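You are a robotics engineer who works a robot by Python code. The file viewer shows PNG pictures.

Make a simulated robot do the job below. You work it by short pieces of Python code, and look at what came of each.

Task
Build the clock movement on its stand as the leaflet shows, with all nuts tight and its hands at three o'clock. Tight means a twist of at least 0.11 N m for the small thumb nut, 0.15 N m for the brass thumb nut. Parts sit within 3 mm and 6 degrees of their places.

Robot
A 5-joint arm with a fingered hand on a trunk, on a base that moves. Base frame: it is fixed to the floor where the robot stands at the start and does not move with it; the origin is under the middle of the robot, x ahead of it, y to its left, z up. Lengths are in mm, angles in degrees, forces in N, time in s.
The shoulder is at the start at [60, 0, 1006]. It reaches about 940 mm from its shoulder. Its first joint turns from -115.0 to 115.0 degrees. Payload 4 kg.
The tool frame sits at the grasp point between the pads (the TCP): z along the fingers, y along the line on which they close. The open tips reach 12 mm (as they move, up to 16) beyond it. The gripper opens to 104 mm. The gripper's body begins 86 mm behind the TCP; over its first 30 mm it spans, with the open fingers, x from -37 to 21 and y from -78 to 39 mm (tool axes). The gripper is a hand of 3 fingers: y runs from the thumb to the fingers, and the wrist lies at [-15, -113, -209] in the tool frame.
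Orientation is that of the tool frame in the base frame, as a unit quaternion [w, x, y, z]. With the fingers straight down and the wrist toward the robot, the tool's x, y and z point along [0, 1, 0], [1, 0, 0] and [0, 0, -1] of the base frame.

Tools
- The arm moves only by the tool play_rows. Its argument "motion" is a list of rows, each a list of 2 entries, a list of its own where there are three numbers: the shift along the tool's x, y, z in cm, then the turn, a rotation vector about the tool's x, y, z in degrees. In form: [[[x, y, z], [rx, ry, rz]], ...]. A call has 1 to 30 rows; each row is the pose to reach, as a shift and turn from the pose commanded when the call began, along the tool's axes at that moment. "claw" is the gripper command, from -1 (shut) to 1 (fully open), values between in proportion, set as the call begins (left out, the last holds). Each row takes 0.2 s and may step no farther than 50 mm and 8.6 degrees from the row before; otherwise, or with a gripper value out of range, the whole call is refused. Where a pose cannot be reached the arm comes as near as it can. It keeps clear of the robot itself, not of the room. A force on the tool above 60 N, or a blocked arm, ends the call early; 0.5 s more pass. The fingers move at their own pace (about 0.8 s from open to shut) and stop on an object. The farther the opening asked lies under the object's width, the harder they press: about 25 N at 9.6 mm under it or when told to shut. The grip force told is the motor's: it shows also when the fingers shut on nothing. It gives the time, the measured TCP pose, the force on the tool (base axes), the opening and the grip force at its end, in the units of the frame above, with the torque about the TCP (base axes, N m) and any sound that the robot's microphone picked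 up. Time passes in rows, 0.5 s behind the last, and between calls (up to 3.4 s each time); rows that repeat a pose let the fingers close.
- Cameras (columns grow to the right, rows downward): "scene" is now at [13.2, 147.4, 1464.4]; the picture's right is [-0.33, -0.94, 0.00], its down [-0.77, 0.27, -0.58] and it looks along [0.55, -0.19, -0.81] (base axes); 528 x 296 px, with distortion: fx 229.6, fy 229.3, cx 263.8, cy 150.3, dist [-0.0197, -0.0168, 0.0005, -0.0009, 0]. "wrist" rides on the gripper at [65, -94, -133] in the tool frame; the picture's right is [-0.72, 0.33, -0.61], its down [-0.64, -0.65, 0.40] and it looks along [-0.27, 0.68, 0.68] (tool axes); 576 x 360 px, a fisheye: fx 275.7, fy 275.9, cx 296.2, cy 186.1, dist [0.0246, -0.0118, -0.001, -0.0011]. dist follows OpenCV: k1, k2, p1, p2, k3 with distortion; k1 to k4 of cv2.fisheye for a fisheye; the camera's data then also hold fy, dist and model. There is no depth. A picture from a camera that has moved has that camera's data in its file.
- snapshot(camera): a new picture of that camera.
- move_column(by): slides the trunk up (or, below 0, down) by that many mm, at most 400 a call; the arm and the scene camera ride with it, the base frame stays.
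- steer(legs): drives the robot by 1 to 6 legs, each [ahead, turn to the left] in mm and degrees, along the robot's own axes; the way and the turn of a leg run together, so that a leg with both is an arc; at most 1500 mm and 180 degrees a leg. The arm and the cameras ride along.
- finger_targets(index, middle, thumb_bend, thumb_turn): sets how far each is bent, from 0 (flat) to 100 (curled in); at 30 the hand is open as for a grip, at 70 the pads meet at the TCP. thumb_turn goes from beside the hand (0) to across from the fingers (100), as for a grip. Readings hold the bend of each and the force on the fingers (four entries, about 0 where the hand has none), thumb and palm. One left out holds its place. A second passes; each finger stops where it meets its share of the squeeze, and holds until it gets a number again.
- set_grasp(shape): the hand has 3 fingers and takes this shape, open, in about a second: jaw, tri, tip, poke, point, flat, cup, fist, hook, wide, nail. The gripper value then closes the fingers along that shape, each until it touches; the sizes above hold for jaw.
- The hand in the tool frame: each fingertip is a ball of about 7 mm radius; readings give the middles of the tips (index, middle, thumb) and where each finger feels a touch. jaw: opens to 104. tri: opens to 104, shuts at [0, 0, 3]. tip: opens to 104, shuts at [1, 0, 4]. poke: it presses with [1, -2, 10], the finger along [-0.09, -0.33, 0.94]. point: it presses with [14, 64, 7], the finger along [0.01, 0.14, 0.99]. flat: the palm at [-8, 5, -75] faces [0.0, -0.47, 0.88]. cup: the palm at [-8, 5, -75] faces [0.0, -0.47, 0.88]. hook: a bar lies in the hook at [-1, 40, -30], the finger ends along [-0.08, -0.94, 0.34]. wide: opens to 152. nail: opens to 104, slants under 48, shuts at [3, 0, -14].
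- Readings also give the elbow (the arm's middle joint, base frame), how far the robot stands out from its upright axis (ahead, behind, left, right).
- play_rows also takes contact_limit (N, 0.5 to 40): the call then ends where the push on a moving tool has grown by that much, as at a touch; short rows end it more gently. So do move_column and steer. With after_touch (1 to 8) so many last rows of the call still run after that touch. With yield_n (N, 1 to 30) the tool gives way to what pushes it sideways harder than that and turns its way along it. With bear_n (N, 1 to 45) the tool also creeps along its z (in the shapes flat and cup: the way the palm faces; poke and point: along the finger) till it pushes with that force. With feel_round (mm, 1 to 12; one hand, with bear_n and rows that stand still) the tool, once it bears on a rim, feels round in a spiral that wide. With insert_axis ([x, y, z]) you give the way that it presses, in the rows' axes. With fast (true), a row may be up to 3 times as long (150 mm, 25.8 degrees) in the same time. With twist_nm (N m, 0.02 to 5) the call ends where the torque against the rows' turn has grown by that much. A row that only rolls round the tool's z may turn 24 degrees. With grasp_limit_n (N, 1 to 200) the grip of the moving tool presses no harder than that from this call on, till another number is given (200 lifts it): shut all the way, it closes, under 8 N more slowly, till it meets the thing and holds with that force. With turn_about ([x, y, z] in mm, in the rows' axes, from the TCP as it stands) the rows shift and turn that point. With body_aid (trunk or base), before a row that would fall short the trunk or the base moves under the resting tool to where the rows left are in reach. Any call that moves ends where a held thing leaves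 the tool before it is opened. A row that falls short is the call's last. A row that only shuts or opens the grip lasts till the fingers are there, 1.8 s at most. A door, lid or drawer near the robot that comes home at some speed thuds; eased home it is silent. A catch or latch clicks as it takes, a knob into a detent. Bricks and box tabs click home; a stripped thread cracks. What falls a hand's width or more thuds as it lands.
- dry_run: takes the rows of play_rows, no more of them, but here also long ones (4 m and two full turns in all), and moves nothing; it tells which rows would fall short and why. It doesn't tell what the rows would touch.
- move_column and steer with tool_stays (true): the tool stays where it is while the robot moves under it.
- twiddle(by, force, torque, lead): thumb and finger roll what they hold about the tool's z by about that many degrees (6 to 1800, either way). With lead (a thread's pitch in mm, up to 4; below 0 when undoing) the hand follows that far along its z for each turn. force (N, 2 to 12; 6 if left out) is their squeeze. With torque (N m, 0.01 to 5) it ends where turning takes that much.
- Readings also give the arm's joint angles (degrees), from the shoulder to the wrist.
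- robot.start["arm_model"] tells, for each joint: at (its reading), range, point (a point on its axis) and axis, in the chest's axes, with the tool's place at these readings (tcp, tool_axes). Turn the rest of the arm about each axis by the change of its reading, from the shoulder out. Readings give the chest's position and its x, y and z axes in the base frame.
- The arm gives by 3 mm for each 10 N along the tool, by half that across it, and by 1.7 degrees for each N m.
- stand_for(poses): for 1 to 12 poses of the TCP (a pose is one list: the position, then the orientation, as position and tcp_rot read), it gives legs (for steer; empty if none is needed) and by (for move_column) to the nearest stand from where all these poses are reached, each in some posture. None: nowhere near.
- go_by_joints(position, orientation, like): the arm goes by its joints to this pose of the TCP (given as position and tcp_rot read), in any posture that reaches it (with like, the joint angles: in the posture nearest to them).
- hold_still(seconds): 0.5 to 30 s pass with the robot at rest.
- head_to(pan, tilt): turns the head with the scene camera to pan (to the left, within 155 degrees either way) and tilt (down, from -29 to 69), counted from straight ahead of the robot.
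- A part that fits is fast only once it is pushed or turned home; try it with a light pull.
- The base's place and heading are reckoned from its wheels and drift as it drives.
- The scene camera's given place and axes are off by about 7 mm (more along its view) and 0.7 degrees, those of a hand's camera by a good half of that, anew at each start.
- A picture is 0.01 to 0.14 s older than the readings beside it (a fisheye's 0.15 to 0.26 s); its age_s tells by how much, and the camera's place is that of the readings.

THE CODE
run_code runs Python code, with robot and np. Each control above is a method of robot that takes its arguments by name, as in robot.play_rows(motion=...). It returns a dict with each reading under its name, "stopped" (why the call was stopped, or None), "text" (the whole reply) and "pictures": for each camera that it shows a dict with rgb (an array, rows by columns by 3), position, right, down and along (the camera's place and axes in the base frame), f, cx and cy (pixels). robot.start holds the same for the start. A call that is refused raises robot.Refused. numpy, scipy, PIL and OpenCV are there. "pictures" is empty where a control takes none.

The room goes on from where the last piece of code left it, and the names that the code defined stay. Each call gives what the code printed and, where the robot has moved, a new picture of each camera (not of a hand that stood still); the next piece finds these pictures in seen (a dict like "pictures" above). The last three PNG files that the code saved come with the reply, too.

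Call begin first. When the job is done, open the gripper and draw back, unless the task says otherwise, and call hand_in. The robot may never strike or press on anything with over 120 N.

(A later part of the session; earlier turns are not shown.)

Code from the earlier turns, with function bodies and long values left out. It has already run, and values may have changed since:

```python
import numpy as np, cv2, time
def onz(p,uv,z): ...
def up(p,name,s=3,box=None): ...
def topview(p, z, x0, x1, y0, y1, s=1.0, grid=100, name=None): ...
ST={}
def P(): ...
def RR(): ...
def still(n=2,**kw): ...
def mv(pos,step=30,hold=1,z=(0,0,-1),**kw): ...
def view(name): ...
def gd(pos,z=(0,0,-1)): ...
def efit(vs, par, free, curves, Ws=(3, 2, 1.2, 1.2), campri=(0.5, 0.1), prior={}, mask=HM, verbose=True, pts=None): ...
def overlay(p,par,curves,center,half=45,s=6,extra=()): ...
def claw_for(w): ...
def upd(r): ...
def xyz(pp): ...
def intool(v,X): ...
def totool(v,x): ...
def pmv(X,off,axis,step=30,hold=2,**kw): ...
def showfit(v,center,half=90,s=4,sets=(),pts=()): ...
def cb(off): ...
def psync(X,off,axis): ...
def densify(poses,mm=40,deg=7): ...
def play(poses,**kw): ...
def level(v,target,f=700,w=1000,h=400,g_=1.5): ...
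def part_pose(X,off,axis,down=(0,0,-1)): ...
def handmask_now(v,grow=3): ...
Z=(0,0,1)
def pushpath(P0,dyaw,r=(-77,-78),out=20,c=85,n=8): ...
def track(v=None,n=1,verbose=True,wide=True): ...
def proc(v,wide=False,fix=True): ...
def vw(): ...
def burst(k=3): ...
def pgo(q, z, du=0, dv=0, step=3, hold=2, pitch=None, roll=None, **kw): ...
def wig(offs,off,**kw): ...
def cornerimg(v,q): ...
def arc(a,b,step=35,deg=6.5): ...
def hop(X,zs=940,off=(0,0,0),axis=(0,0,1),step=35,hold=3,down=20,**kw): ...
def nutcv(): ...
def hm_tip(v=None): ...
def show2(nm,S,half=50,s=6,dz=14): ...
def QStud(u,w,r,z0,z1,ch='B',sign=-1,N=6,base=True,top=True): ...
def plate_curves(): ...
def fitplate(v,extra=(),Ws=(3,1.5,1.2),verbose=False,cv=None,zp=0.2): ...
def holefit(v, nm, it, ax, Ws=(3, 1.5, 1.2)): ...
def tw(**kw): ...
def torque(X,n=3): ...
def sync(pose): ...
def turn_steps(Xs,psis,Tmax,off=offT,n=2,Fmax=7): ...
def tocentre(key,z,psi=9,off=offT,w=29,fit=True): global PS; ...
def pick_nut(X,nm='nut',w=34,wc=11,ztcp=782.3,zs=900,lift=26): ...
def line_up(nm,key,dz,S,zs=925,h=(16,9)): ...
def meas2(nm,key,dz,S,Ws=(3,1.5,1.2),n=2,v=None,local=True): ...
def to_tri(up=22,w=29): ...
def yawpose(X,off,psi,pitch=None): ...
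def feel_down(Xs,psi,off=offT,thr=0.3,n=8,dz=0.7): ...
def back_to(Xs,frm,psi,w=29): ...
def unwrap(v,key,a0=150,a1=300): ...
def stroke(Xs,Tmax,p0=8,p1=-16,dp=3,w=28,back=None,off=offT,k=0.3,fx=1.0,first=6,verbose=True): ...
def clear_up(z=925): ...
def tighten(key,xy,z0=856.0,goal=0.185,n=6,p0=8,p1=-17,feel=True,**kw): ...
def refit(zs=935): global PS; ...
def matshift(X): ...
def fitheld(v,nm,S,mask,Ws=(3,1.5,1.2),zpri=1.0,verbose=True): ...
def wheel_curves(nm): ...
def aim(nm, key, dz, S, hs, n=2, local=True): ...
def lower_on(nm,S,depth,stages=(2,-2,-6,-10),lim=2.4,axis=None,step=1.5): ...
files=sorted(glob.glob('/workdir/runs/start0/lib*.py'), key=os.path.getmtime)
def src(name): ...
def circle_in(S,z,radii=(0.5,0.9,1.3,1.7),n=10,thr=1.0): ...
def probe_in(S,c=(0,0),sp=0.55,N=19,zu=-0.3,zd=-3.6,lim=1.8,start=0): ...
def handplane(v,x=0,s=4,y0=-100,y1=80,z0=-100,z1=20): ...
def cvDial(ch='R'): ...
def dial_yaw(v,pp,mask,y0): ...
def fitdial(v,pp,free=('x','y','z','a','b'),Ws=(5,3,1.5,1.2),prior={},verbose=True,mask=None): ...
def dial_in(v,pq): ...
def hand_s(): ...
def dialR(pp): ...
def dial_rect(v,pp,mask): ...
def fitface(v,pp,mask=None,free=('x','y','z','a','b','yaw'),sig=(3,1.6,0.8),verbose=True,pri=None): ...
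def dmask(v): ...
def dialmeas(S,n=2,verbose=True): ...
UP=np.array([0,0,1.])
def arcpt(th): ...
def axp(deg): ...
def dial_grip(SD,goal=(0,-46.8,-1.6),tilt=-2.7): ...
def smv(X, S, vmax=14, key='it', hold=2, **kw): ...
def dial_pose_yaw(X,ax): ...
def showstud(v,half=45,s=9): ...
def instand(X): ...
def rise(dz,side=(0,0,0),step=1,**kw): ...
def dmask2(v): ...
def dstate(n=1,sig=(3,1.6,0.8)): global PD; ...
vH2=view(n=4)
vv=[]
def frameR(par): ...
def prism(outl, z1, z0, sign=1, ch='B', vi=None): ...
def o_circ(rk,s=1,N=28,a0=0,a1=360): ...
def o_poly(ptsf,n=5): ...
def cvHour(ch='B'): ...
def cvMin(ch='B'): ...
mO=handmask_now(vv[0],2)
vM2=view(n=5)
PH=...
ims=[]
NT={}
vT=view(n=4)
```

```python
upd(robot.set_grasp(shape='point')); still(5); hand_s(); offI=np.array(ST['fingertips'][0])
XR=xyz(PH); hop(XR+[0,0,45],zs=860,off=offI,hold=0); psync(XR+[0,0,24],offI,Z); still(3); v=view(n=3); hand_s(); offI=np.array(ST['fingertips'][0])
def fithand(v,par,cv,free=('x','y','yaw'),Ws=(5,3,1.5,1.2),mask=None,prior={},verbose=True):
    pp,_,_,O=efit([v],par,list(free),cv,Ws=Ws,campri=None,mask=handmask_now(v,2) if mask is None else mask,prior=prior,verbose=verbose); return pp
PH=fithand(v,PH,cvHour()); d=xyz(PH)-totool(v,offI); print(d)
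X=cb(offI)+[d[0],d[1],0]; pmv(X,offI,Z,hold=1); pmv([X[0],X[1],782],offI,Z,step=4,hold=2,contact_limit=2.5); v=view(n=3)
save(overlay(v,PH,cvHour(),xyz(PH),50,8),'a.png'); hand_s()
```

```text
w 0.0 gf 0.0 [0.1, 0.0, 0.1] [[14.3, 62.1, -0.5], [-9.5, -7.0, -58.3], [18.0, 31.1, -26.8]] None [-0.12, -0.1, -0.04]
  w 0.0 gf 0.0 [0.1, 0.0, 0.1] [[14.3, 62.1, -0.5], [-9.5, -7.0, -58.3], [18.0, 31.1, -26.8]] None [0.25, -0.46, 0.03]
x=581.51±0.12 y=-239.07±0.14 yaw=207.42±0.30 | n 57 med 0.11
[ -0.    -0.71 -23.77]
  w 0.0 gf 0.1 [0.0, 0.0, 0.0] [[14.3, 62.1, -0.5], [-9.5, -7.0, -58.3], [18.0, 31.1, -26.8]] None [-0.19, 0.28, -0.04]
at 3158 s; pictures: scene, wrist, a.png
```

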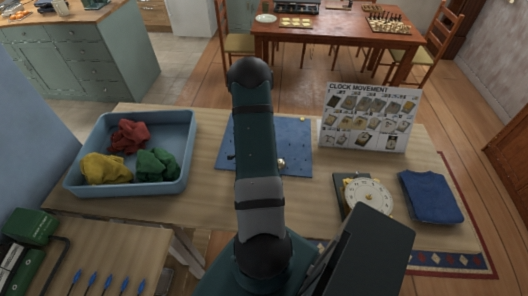

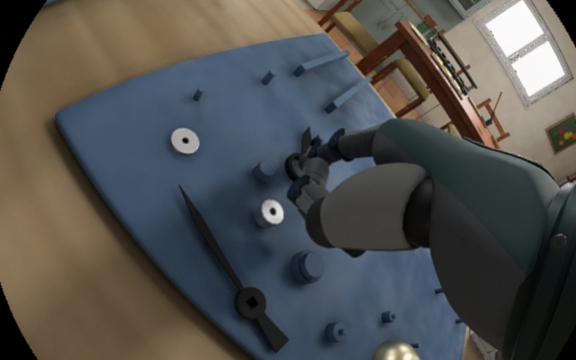

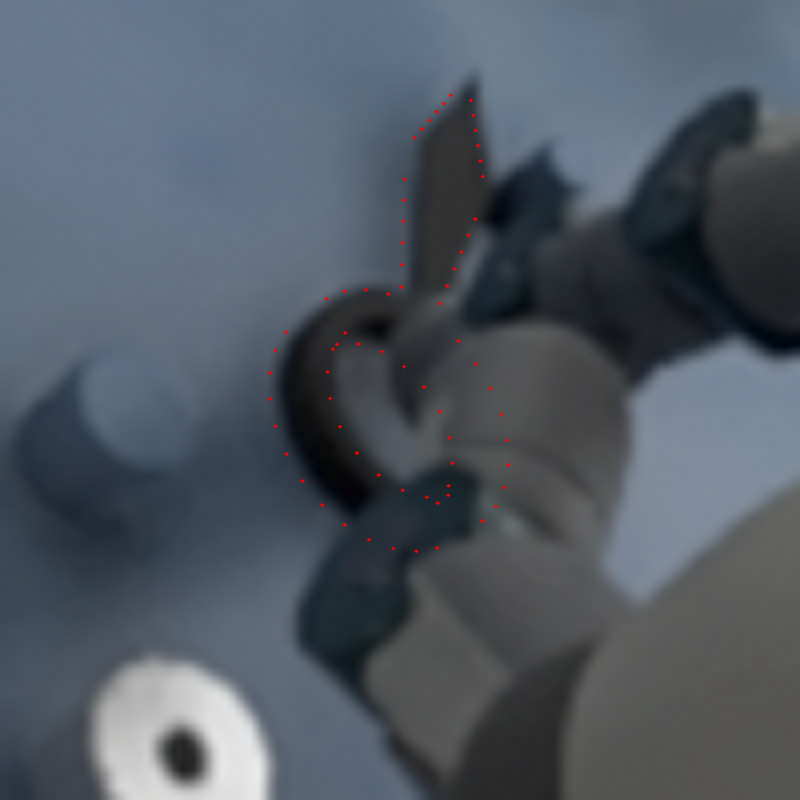

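```python
X=cb(offI); r=pmv([X[0],X[1],773],offI,Z,step=0.8,hold=2,contact_limit=2); still(3); hand_s(); print(cb(offI),P()+RR()@offI)
zc=cb(offI)[2]+0.9
pmv([X[0],X[1],zc],offI,Z,hold=1)
r=pmv([X[0]+1,X[1]+30,zc],offI,Z,step=2.5,hold=2,contact_limit=3); hand_s(); v=view(n=2)
save(showfit(v,cb(offI),60,7),'a.png')
```

```text
extra: {'stopped in row 12': "the force on the tool changed by as much as was asked; the commanded pose now lies on the row's line, as far a"}
  w 96.1 gf 0.1 [0.8, 0.0, 0.0] [[13.1, 61.7, -0.3], [-9.5, -7.0, -58.3], [18.0, 31.1, -26.8]] [[13.7, 63.1, 5.9], None, None] [0.43, -0.25, 1.29]
[ 581.52 -239.17  775.6 ] [ 581.7  -239.77  775.72]
  w 96.1 gf 0.0 [0.0, 0.0, 0.0] [[13.0, 62.7, -0.1], [-9.5, -7.0, -58.3], [18.0, 31.1, -26.8]] None [-0.14, 0.07, -0.18]
at 3165 s; pictures: scene, wrist, a.png
```

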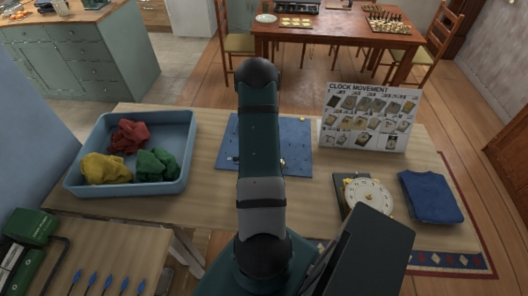

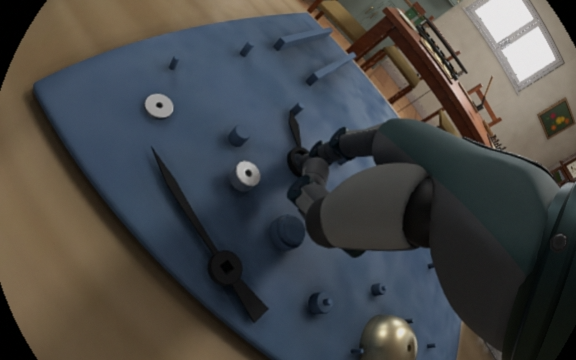

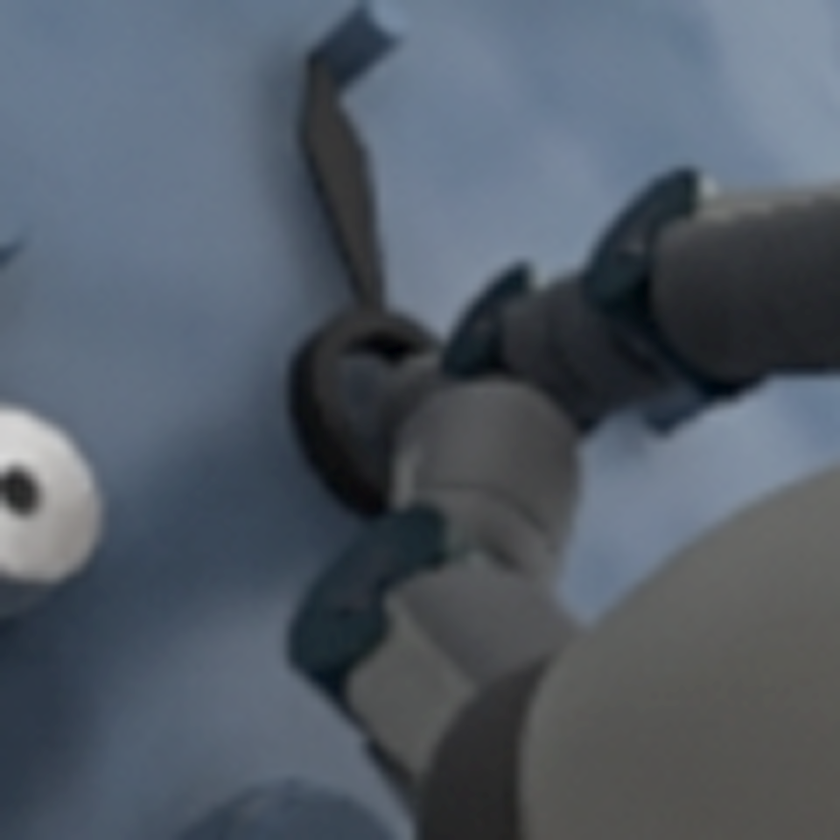

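```python
r=pmv([580,-175,zc],offI,Z,step=4,hold=0,contact_limit=3); r=pmv([572,-139,zc],offI,Z,step=4,hold=2,contact_limit=3); hand_s()
pmv([572.5,-141.5,zc],offI,Z,hold=1); pmv([572.5,-141.5,zc+35],offI,Z,step=5,hold=0)
upd(robot.set_grasp(shape='nail')); still(4,claw=claw_for(38))
mv([572,-135,815],step=15,hold=3); v=view(n=3); save(topview(v,773,500,660,-230,-70,s=5,grid=20),'a.png')
```

```text
w 96.1 gf 0.0 [0.3, 0.0, 0.0] [[13.0, 62.7, -0.1], [-9.5, -7.0, -58.3], [18.0, 31.1, -26.8]] None [-0.19, 0.52, 0.29]
at 3177 s; pictures: scene, wrist, a.png
```

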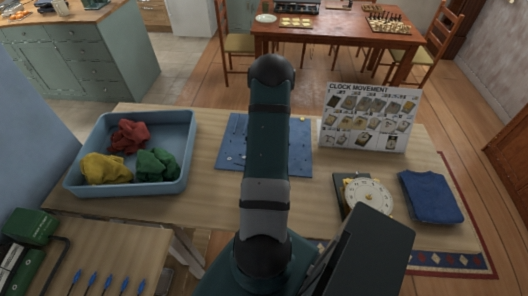

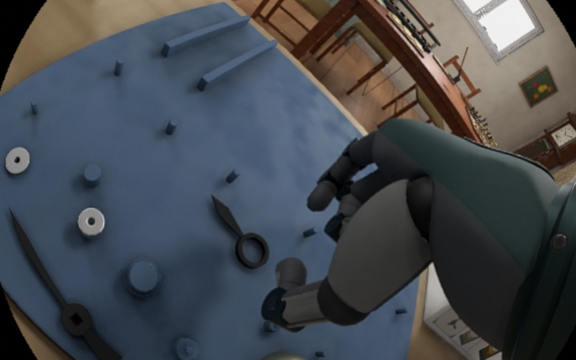

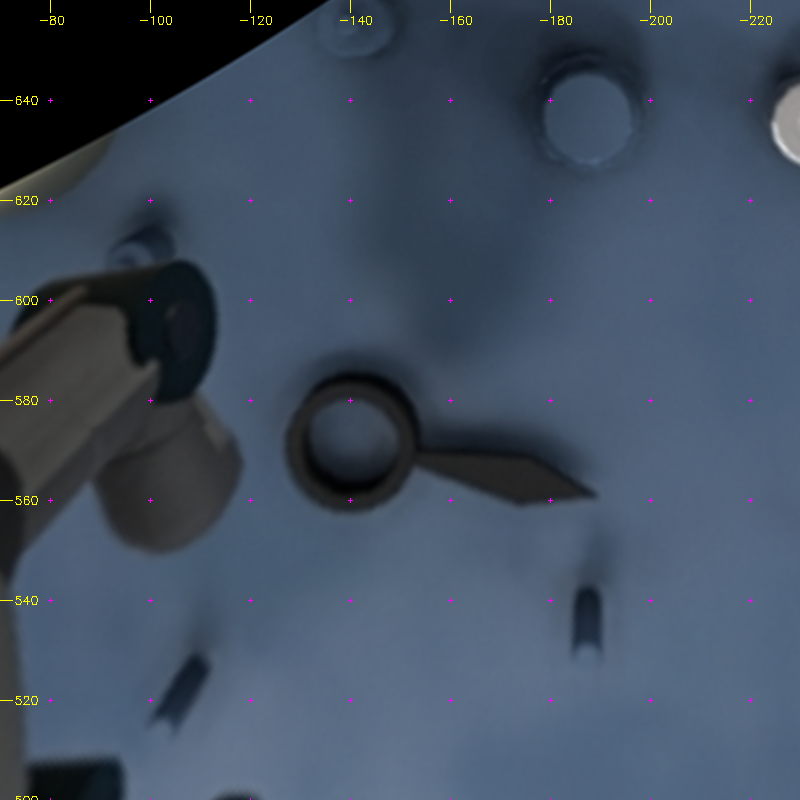

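```python
PH.update(x=571,y=-140.3,yaw=258,z=773.5); 
def nmask(v):
    m=np.ones((360,576),np.uint8)*255; m[:]=handmask_now(v,2); return m
PH=fithand(v,PH,cvHour())
still(4,claw=claw_for(37)); hand_s(); tp=np.array(ST['fingertips']); offN=(tp[0]+tp[2])/2; print(offN)
pmv(xyz(PH)+[0,0,16],offN,Z,step=8,hold=3); v=view(n=3); PH=fithand(v,PH,cvHour()); im1=overlay(v,PH,cvHour(),xyz(PH),60,7); d=xyz(PH)-totool(v,offN); print(d)
X=cb(offN)+[d[0],d[1],0]; pmv([X[0],X[1],781],offN,Z,step=4,hold=1,contact_limit=3)
r=pmv([X[0],X[1],772],offN,Z,step=0.8,hold=2,contact_limit=2.5); still(3); hand_s(); print(cb(offN),P())
v=view(n=3); save(np.hstack([im1,overlay(v,PH,cvHour(),xyz(PH),60,7)]),'a.png'); print(intool(v,xyz(PH)))
```

```text
x=571.01±0.09 y=-140.14±0.10 yaw=257.93±0.23 | n 65 med 0.13
  w 37.3 gf 0.0 [0.0, 0.1, 0.0] [[0.3, 26.4, -13.9], [-9.4, -3.4, -46.4], [1.1, -25.9, -15.0]] None [-0.17, -0.07, -0.21]
[  0.7    0.25 -14.45]
x=571.65±0.12 y=-141.13±0.14 yaw=257.80±0.23 | n 38 med 0.10
[  0.01  -1.1  -15.73]
  extra: {'stopped in row 8': "the force on the tool changed by as much as was asked; the commanded pose now lies on the row's line, as far a"}
  w 36.9 gf 0.0 [2.0, 0.1, 0.0] [[1.1, 25.8, -14.2], [-9.4, -3.4, -46.4], [1.1, -25.9, -15.0]] [[5.3, 21.9, -6.6], None, None] [-0.16, -0.23, 2.69]
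[ 571.02 -141.24  778.15] [ 571.4 -141.   763.5]
[ 0.42 -0.28 -9.9 ]
at 3184 s; pictures: scene, wrist, a.png
```

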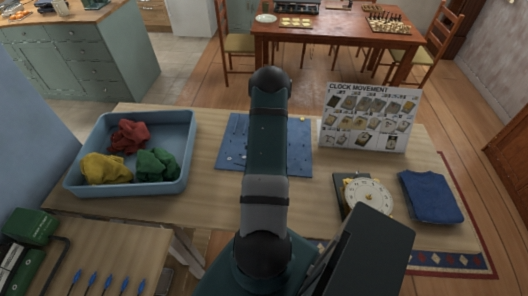

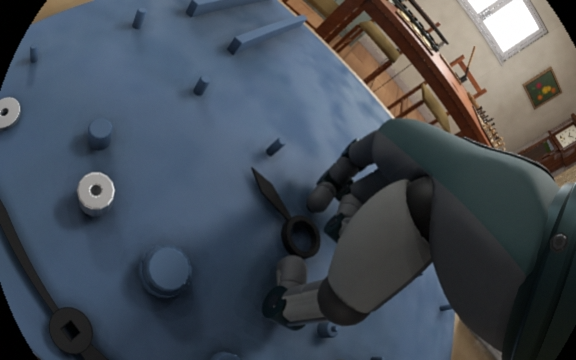

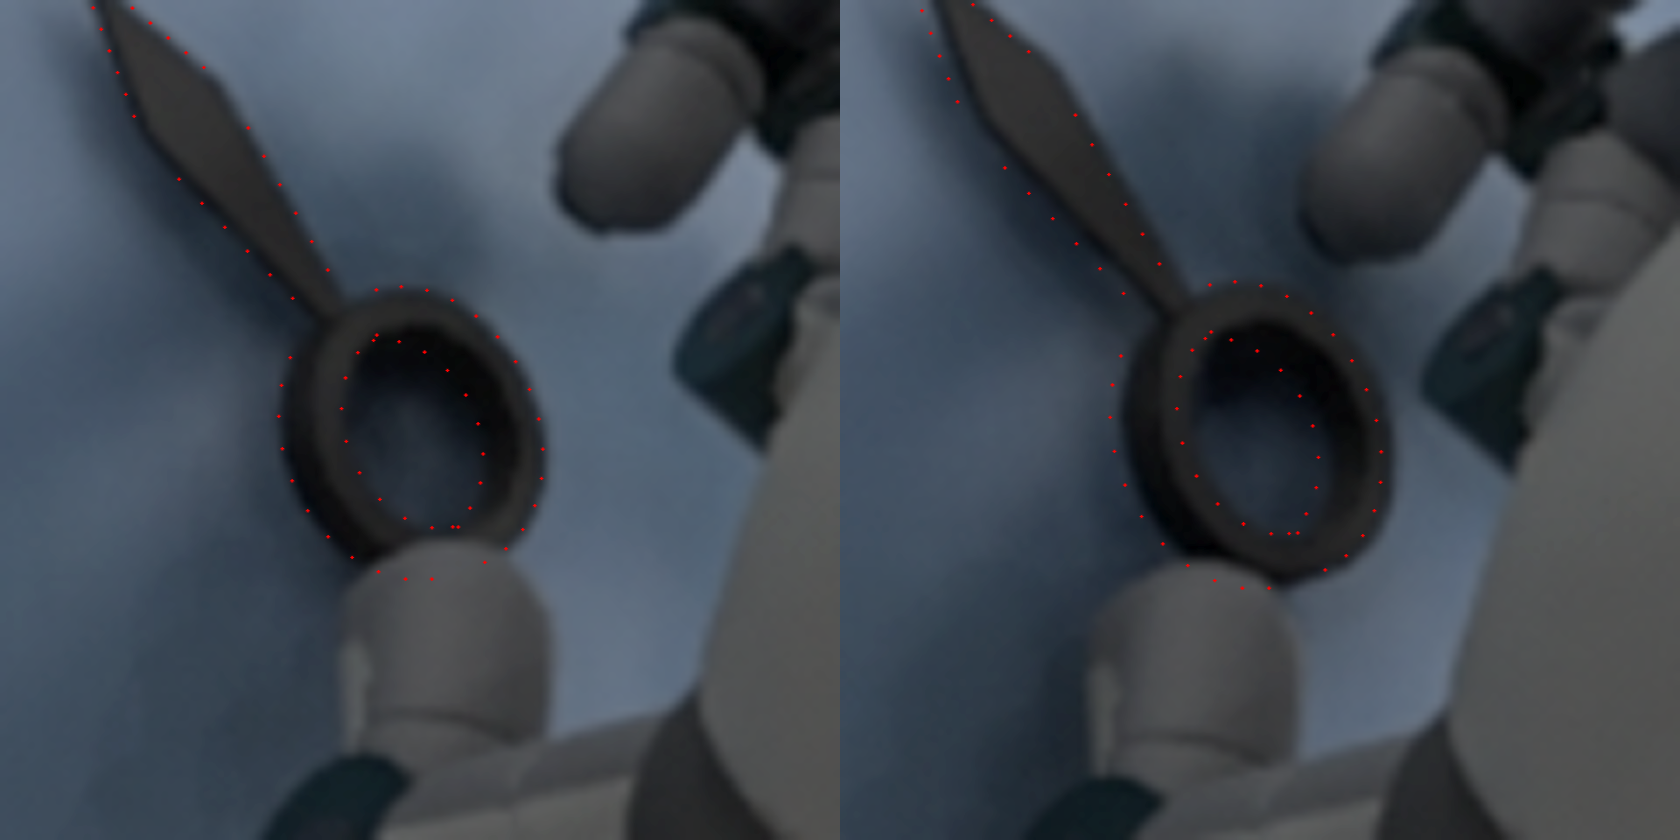

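```python
PH=fithand(v,PH,cvHour(),Ws=(3,1.5,1.2)); it=intool(v,xyz(PH)); print(it)
X=cb(it); goal=np.array([2.0,0,it[2]]); pmv(X+[0,0,2],it,Z,hold=0); pmv(X+[0,0,2],goal,axp(-1.3),hold=2)
r=pmv(X+[0,0,-2],goal,axp(-1.3),step=0.6,hold=2,contact_limit=2.5); still(3); hand_s()
r=still(10,claw=claw_for(12),grasp_limit_n=5,bear_n=3); hand_s(); print(r['stopped'],P(),ST['cmd'][0])
v=view(n=3); save(overlay(v,PH,cvHour(),xyz(PH),60,7),'a.png')
```

```text
x=570.72±0.16 y=-140.46±0.16 yaw=257.71±0.29 | n 30 med 0.17
[-0.34  0.59 -9.9 ]
  extra: {'stopped in row 5': "the force on the tool changed by as much as was asked; the commanded pose now lies on the row's line, as far a"}
  w 36.2 gf 0.1 [0.1, 0.0, 0.3] [[0.5, 25.4, -14.5], [-9.4, -3.4, -46.4], [1.1, -25.9, -15.0]] None [0.18, 0.26, 0.32]
  w 19.0 gf 4.8 [5.5, 0.0, 5.2] [[2.6, 17.1, -14.0], [-9.1, -2.3, -56.5], [3.0, -18.4, -14.7]] [[2.3, 11.8, -10.6], None, [2.6, -11.8, -11.4]] [-0.04, 0.44, 3.26]
None [ 569.3 -139.3  762.1] [ 569.3 -139.3  762.1]
at 3190 s; pictures: scene, wrist, a.png
```

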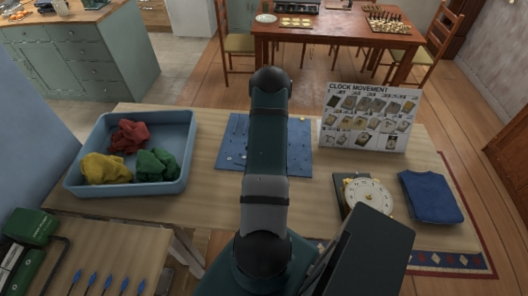

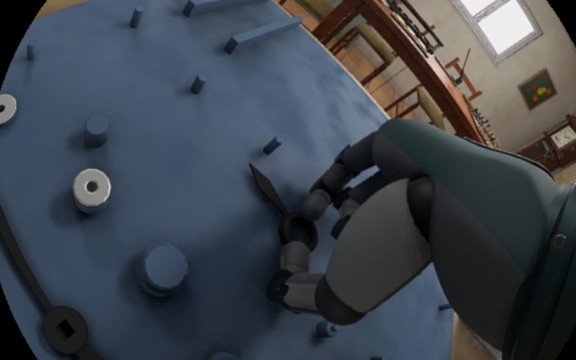

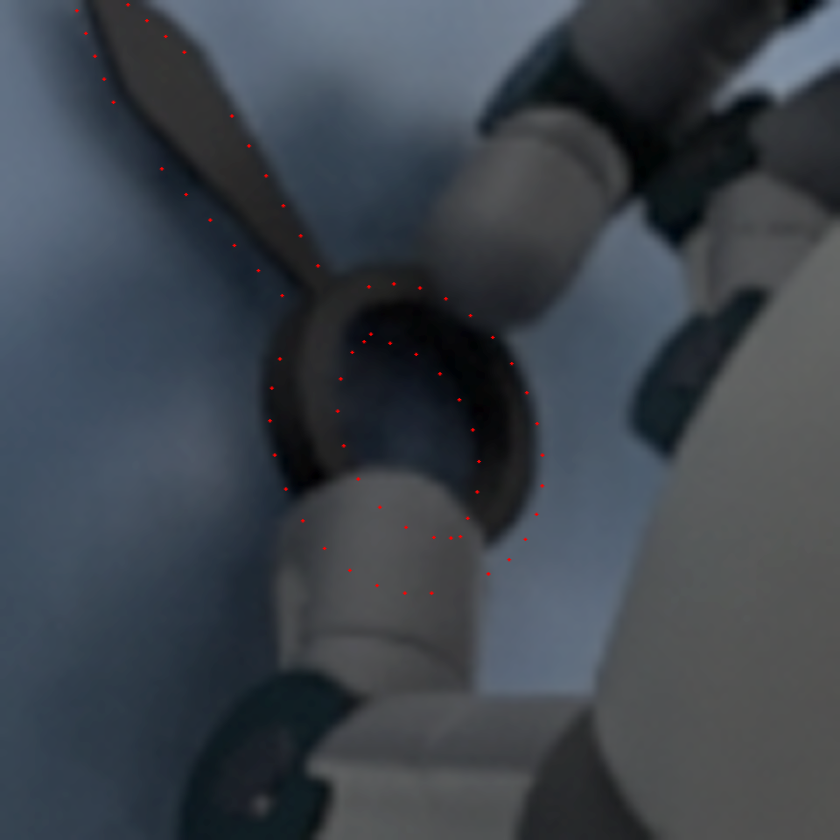

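```python
sync(ST['cmd']) if ST.get('cmd_lost') else None
r=rise(9,step=3); hand_s(); v=view(n=3)
def heldmask(v):
    m=handmask_now(v,0).copy(); return m
pq=dict(PH); X=totool(v,[2.3,0,-11]); pq.update(x=X[0],y=X[1],z=X[2])
mN=np.ones((360,576),np.uint8)*255
cv2.fillPoly(mN,[np.array([(279,246),(290,240),(300,240),(309,248),(312,262),(335,235),(360,200),(576,100),(576,360),(255,360),(262,285),(277,268)]),np.array([(301,208),(305,195),(330,160),(380,115),(576,100),(360,200),(335,215),(322,222),(310,221)])],0)
pq=fithand(v,pq,cvHour(),free=('x','y','z','a','b','yaw'),mask=mN,prior={'z':1,'a':5,'b':5})
print(intool(v,xyz(pq)))
save(np.hstack([overlay(v,pq,cvHour(),xyz(pq),75,6),up((v['rgb']*(0.5+0.5*(mN[...,None]>0))).astype(np.uint8),None,6,(220,160,370,310))]),'a.png')
```

```text
w 18.4 gf 5.4 [3.6, 0.0, 3.6] [[2.9, 15.8, -13.2], [-9.1, -2.3, -56.5], [3.0, -18.4, -14.7]] [[-1.0, 11.6, -7.7], None, [-0.9, -11.4, -8.8]] [0.01, -0.28, 0.13]
x=570.82±0.50 y=-142.53±0.27 z=781.03±0.61 a=-0.69±0.94 b=-6.03±0.90 yaw=256.80±0.84 | n 55 med 0.09
[  3.62  -0.61 -10.29]
at 3192 s; pictures: scene, wrist, a.png
```

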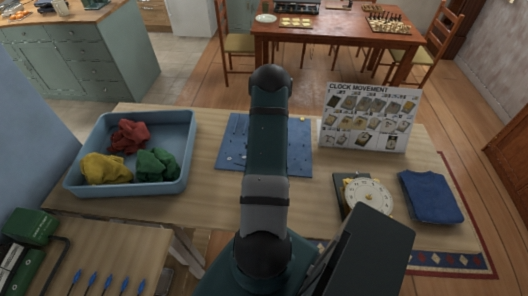

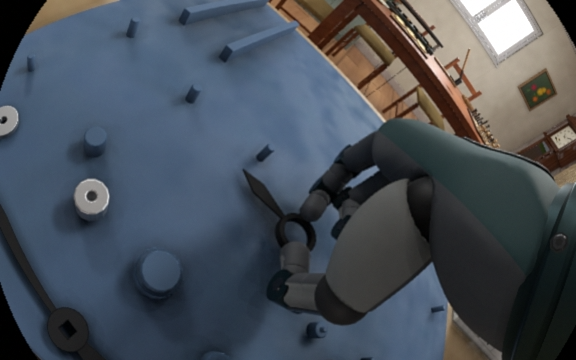

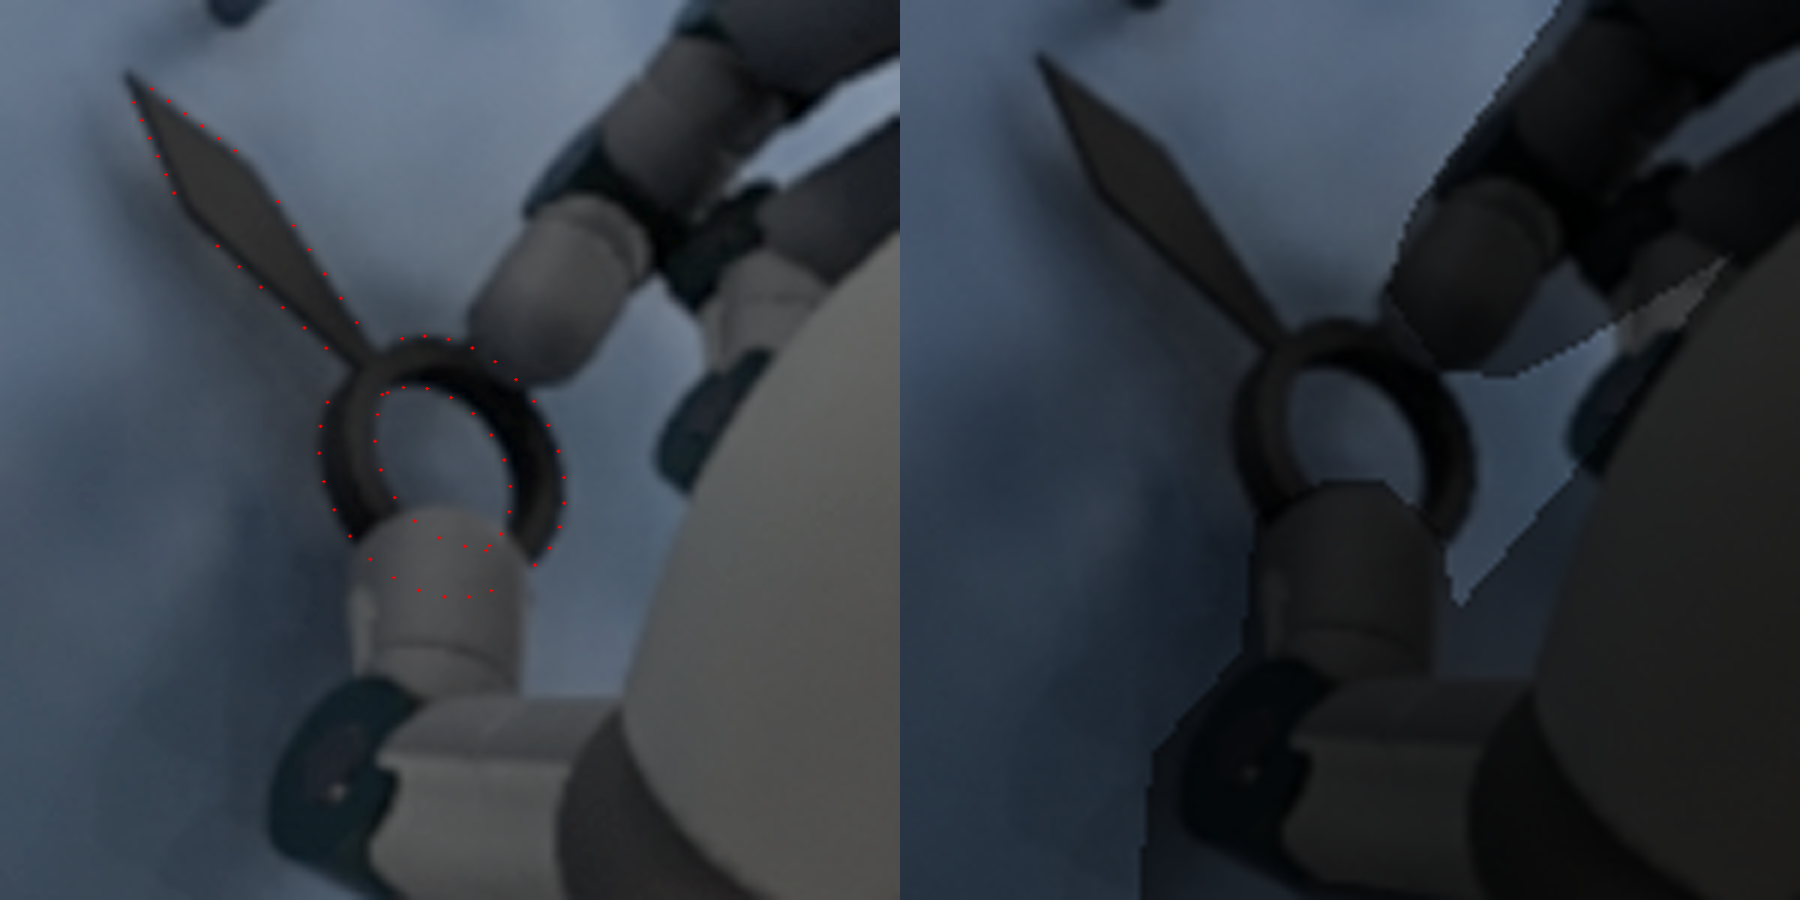

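```python
code=r'''
def part_in(v,pq):
    M=frameR(pq); R=v['tool'][1]; it=intool(v,xyz(pq)); ax=-(R.T@M[:,2]); d=R.T@M[:,0]
    print('  in tool',it,'axis deg',np.degrees(ax[:2]),'pointer',round(np.degrees(np.arctan2(d[0],d[1])),1),'world yaw',round(pq['yaw'],1),'tilt',round(pq['a'],1),round(pq['b'],1)); return dict(it=it,ax=ax,d=d)
def part_guess(v,S,base):
    X=totool(v,S['it']); u=-v['tool'][1]@S['ax']; d=v['tool'][1]@S['d']
    return dict(base,x=X[0],y=X[1],z=X[2],a=np.degrees(u[0]),b=np.degrees(u[1]),yaw=np.degrees(np.arctan2(d[1],d[0]))%360)
def partmeas(S,n=3,Ws=(3,1.5,1.2),prior={'z':0.6,'a':4,'b':4},verbose=False,v=None,mask=None):
    v=view(n=n) if v is None else v
    pq=fithand(v,part_guess(v,S,S['base']),S['cv'],free=('x','y','z','a','b','yaw'),mask=S['mask'] if mask is None else mask,prior=prior,Ws=Ws,verbose=verbose); S.update(part_in(v,pq)); S.update(v=v,pq=pq); return S
'''
open('/workdir/runs/start0/lib64.py','w').write(code); exec(code); files.append('/workdir/runs/start0/lib64.py')
SH=dict(base=dict(PH),cv=cvHour(),mask=mN); SH.update(part_in(v,pq))
rise(15,step=5); hand_s(); partmeas(SH); still(15); hand_s(); partmeas(SH,verbose=True)
save(overlay(SH['v'],SH['pq'],cvHour(),xyz(SH['pq']),75,6),'a.png')
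```

```text
in tool [  3.62  -0.61 -10.29] axis deg [-6.03 -2.58] pointer 71.4 world yaw 256.8 tilt -0.7 -6.0
  w 18.4 gf 5.5 [3.7, 0.0, 3.5] [[2.9, 15.8, -13.2], [-9.1, -2.3, -56.5], [3.0, -18.4, -14.7]] [[-1.3, 12.0, -7.9], None, [-1.1, -11.8, -8.3]] [0.16, -0.01, -0.19]
  in tool [  3.72  -0.4  -10.06] axis deg [-8.08 -3.24] pointer 70.6 world yaw 256.0 tilt -1.1 -8.2
  w 19.2 gf 5.1 [5.0, 0.0, 4.9] [[2.7, 15.4, -13.8], [-9.1, -2.3, -56.5], [2.2, -18.0, -14.7]] [[-1.7, 12.3, -7.8], None, [0.2, -12.5, -7.7]] [-0.05, -0.08, -0.18]
x=570.57±0.40 y=-141.89±0.23 z=796.39±0.48 a=2.70±1.14 b=-9.66±0.99 yaw=255.73±0.85 | n 53 med 0.16
  in tool [  3.2   -0.48 -10.  ] axis deg [-9.88  0.4 ] pointer 70.0 world yaw 255.7 tilt 2.7 -9.7
at 3196 s; pictures: scene, wrist, a.png
```

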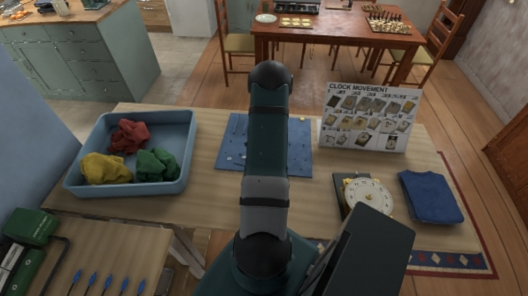

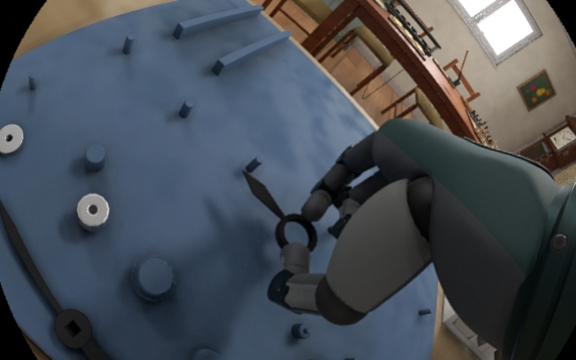

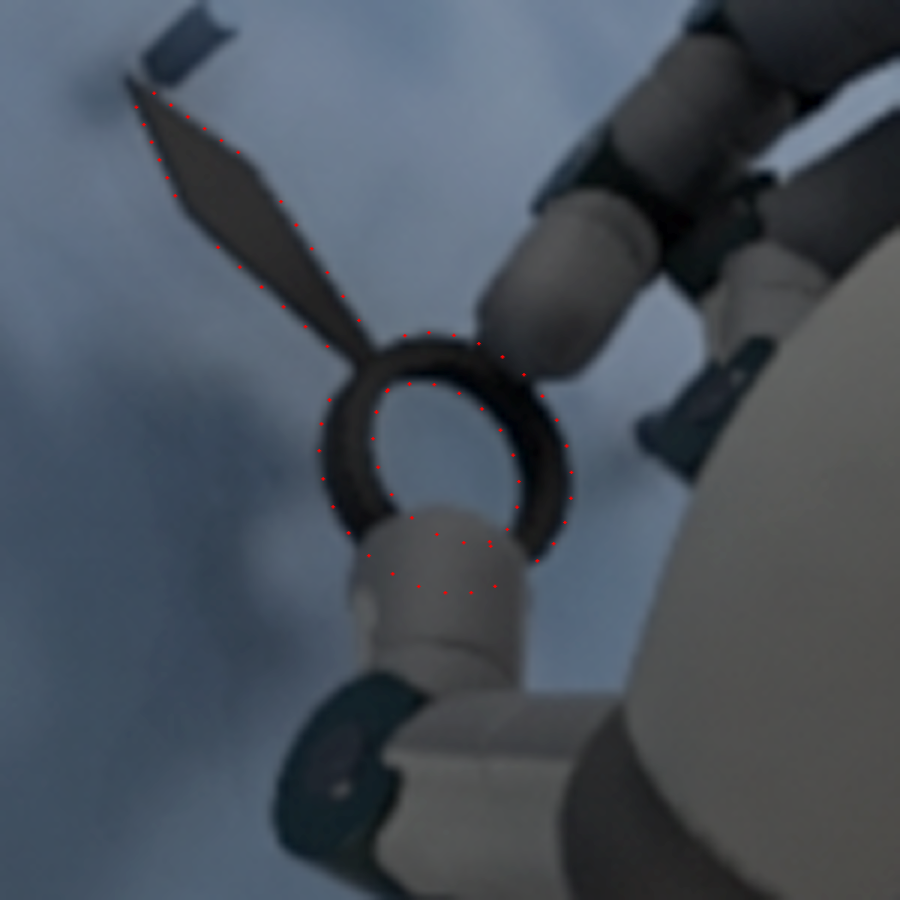

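```python
for k in range(3):
    still(15); hand_s(); partmeas(SH,verbose=False)
save(overlay(SH['v'],SH['pq'],cvHour(),xyz(SH['pq']),75,6),'a.png')
```

```text
w 18.6 gf 5.2 [3.8, 0.0, 3.8] [[2.8, 17.2, -13.7], [-9.1, -2.3, -56.5], [2.2, -18.0, -14.7]] [[-0.1, 12.0, -7.4], None, [-0.9, -11.7, -7.9]] [0.1, 0.05, -0.24]
  in tool [ 3.08 -0.35 -9.95] axis deg [-9.89 -0.48] pointer 70.6 world yaw 256.2 tilt 1.8 -9.8
  w 18.6 gf 4.7 [3.8, 0.1, 3.8] [[2.8, 17.2, -13.7], [-9.1, -2.3, -56.5], [2.2, -18.0, -14.7]] [[-1.0, 12.1, -8.4], None, [-0.7, -12.0, -8.2]] [-0.16, -0.13, 0.02]
  in tool [ 3.06 -0.31 -9.89] axis deg [-9.96 -0.5 ] pointer 70.5 world yaw 256.2 tilt 1.8 -9.8
  w 18.6 gf 5.4 [3.8, 0.1, 3.8] [[2.8, 17.2, -13.7], [-9.1, -2.3, -56.5], [2.2, -18.0, -14.7]] [[-1.7, 12.3, -7.9], None, [-1.1, -11.7, -7.7]] [-0.13, 0.06, 0.01]
  in tool [ 3.05 -0.31 -9.87] axis deg [-10.05  -0.42] pointer 70.5 world yaw 256.1 tilt 1.9 -9.9
at 3205 s; pictures: scene, wrist, a.png
```

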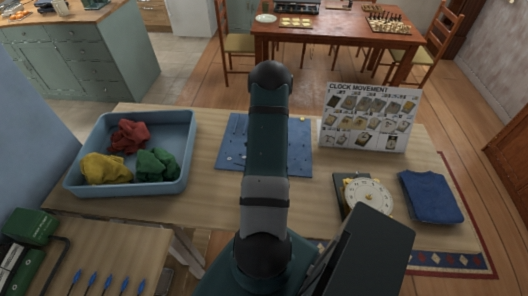

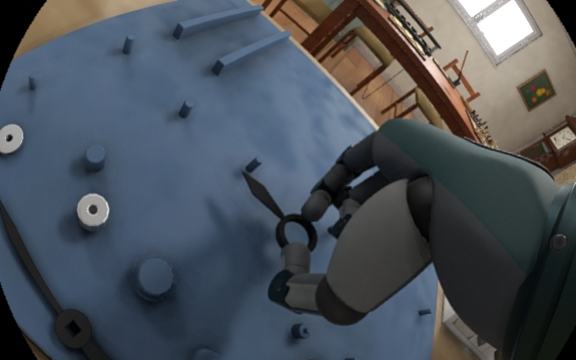

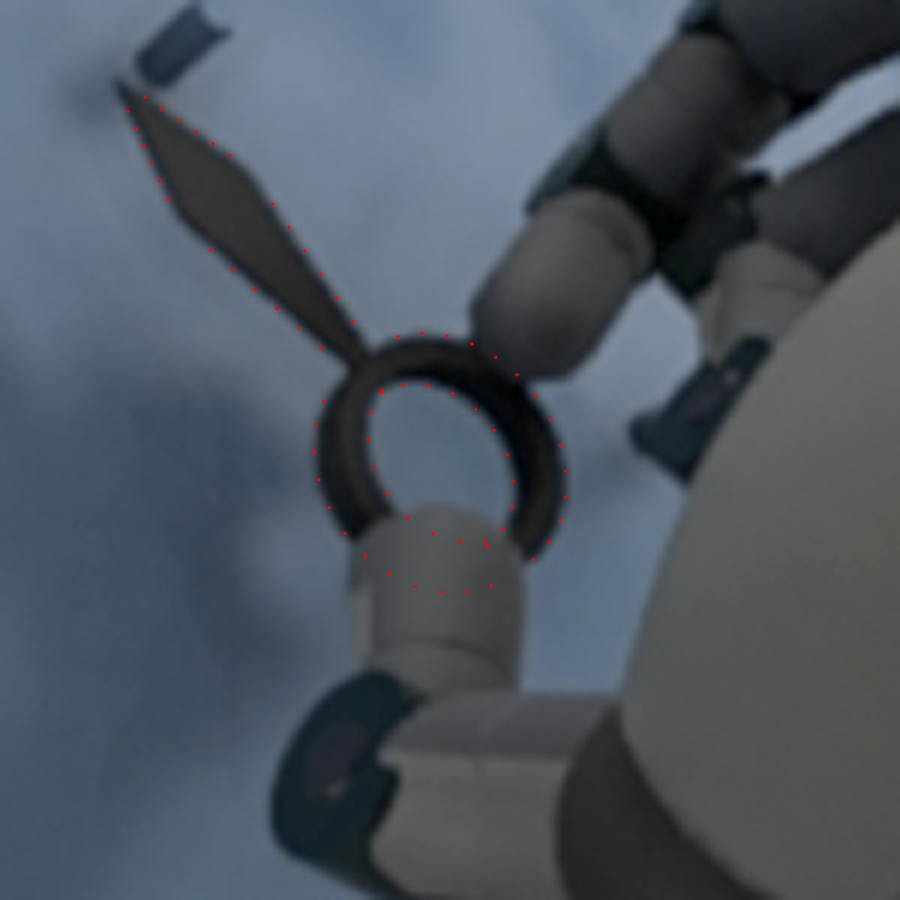

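```python
def spath(pts,S,ax=None,vmax=18,hold=2,**kw):
    # smooth carry through waypoints
    a=cb(S['it']); W=np.vstack([a]+[np.array(p,float) for p in pts]); L=np.r_[0,np.cumsum(np.linalg.norm(np.diff(W,axis=0),axis=1))]
    n=max(3,int(np.ceil(L[-1]*1.3/vmax))); u=np.linspace(0,1,n+1)[1:]; s=L[-1]*(0.4*u+0.6*(1-np.cos(np.pi*u))/2)
    X=np.stack([np.interp(s,L,W[:,k]) for k in range(3)],1); a0=-(ST['cmd'][1].T@UP); a1=np.array(S['ax'] if ax is None else ax,float)
    ps=densify([part_pose(x,S['it'],a0+(a1-a0)*t) for x,t in zip(X,s/L[-1])]); return play(ps+ps[-1:]*hold,**kw)
X=cb(SH['it']); spath([[X[0],X[1],820],[680,40,822],[700,90,850],[720,140,920],[790,250,925]],SH,ax=Z,hold=3); hand_s()
v=view(n=3); save(np.hstack([topview(v,868,700,920,150,380,s=4,grid=50),showfit(v,totool(v,SH['it']),110,4)]),'a.png')
```

```text
extra: {'stopped in row 12': 'the held thing left the tool; the commanded pose is now the measured one'}
  w 12.1 gf 4.5 [0.0, 0.0, 0.0] [[3.0, 10.8, -14.0], [-8.8, -3.7, -49.6], [3.6, -13.3, -15.9]] None [-0.13, 0.06, 0.01]
at 3208 s; pictures: scene, wrist, a.png
```

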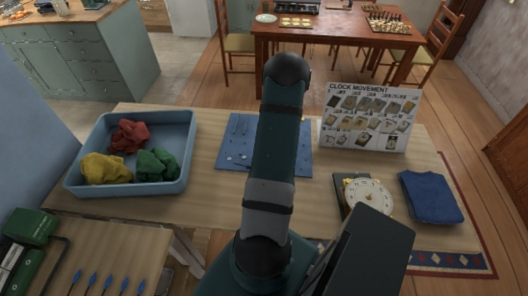

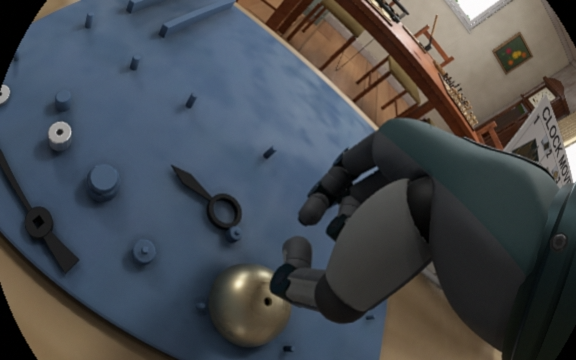

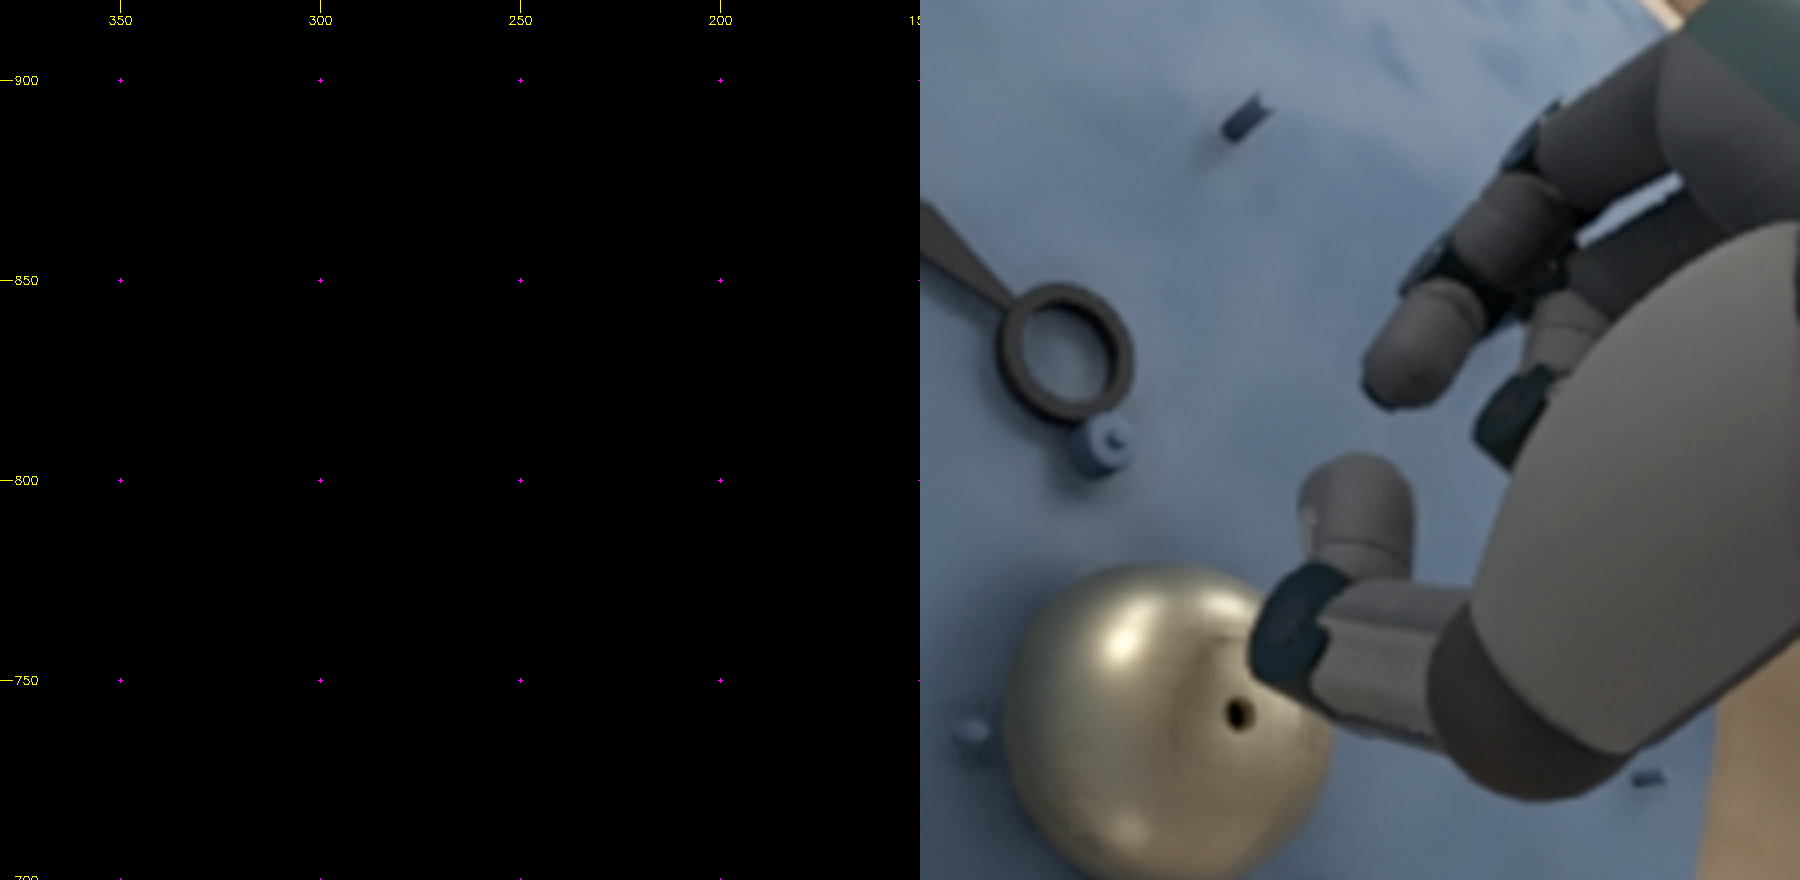

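```python
gd(P()+[0,0,10]); still(3,claw=claw_for(40)); v=view(n=4)
uv=np.array([[224,211],[172,165]],float); XX=onz(v,uv,773.3); print(XX)
mv([600,-75,815],hold=3); v2=view(n=4)
d=XX[1]-XX[0]; PH.update(x=XX[0,0],y=XX[0,1],z=773.5,yaw=np.degrees(np.arctan2(d[1],d[0]))%360)
save(np.hstack([topview(v2,773.3,530,670,-190,-50,s=6,grid=20),cv2.resize(level(v2,[590,-120,772],f=1800,w=840,h=840,g_=2)[0],(840,840))]),'a.png')
```

```text
[[ 595.02 -111.36  773.3 ]
 [ 592.5  -162.53  773.3 ]]
at 3211 s; pictures: scene, wrist, a.png
```

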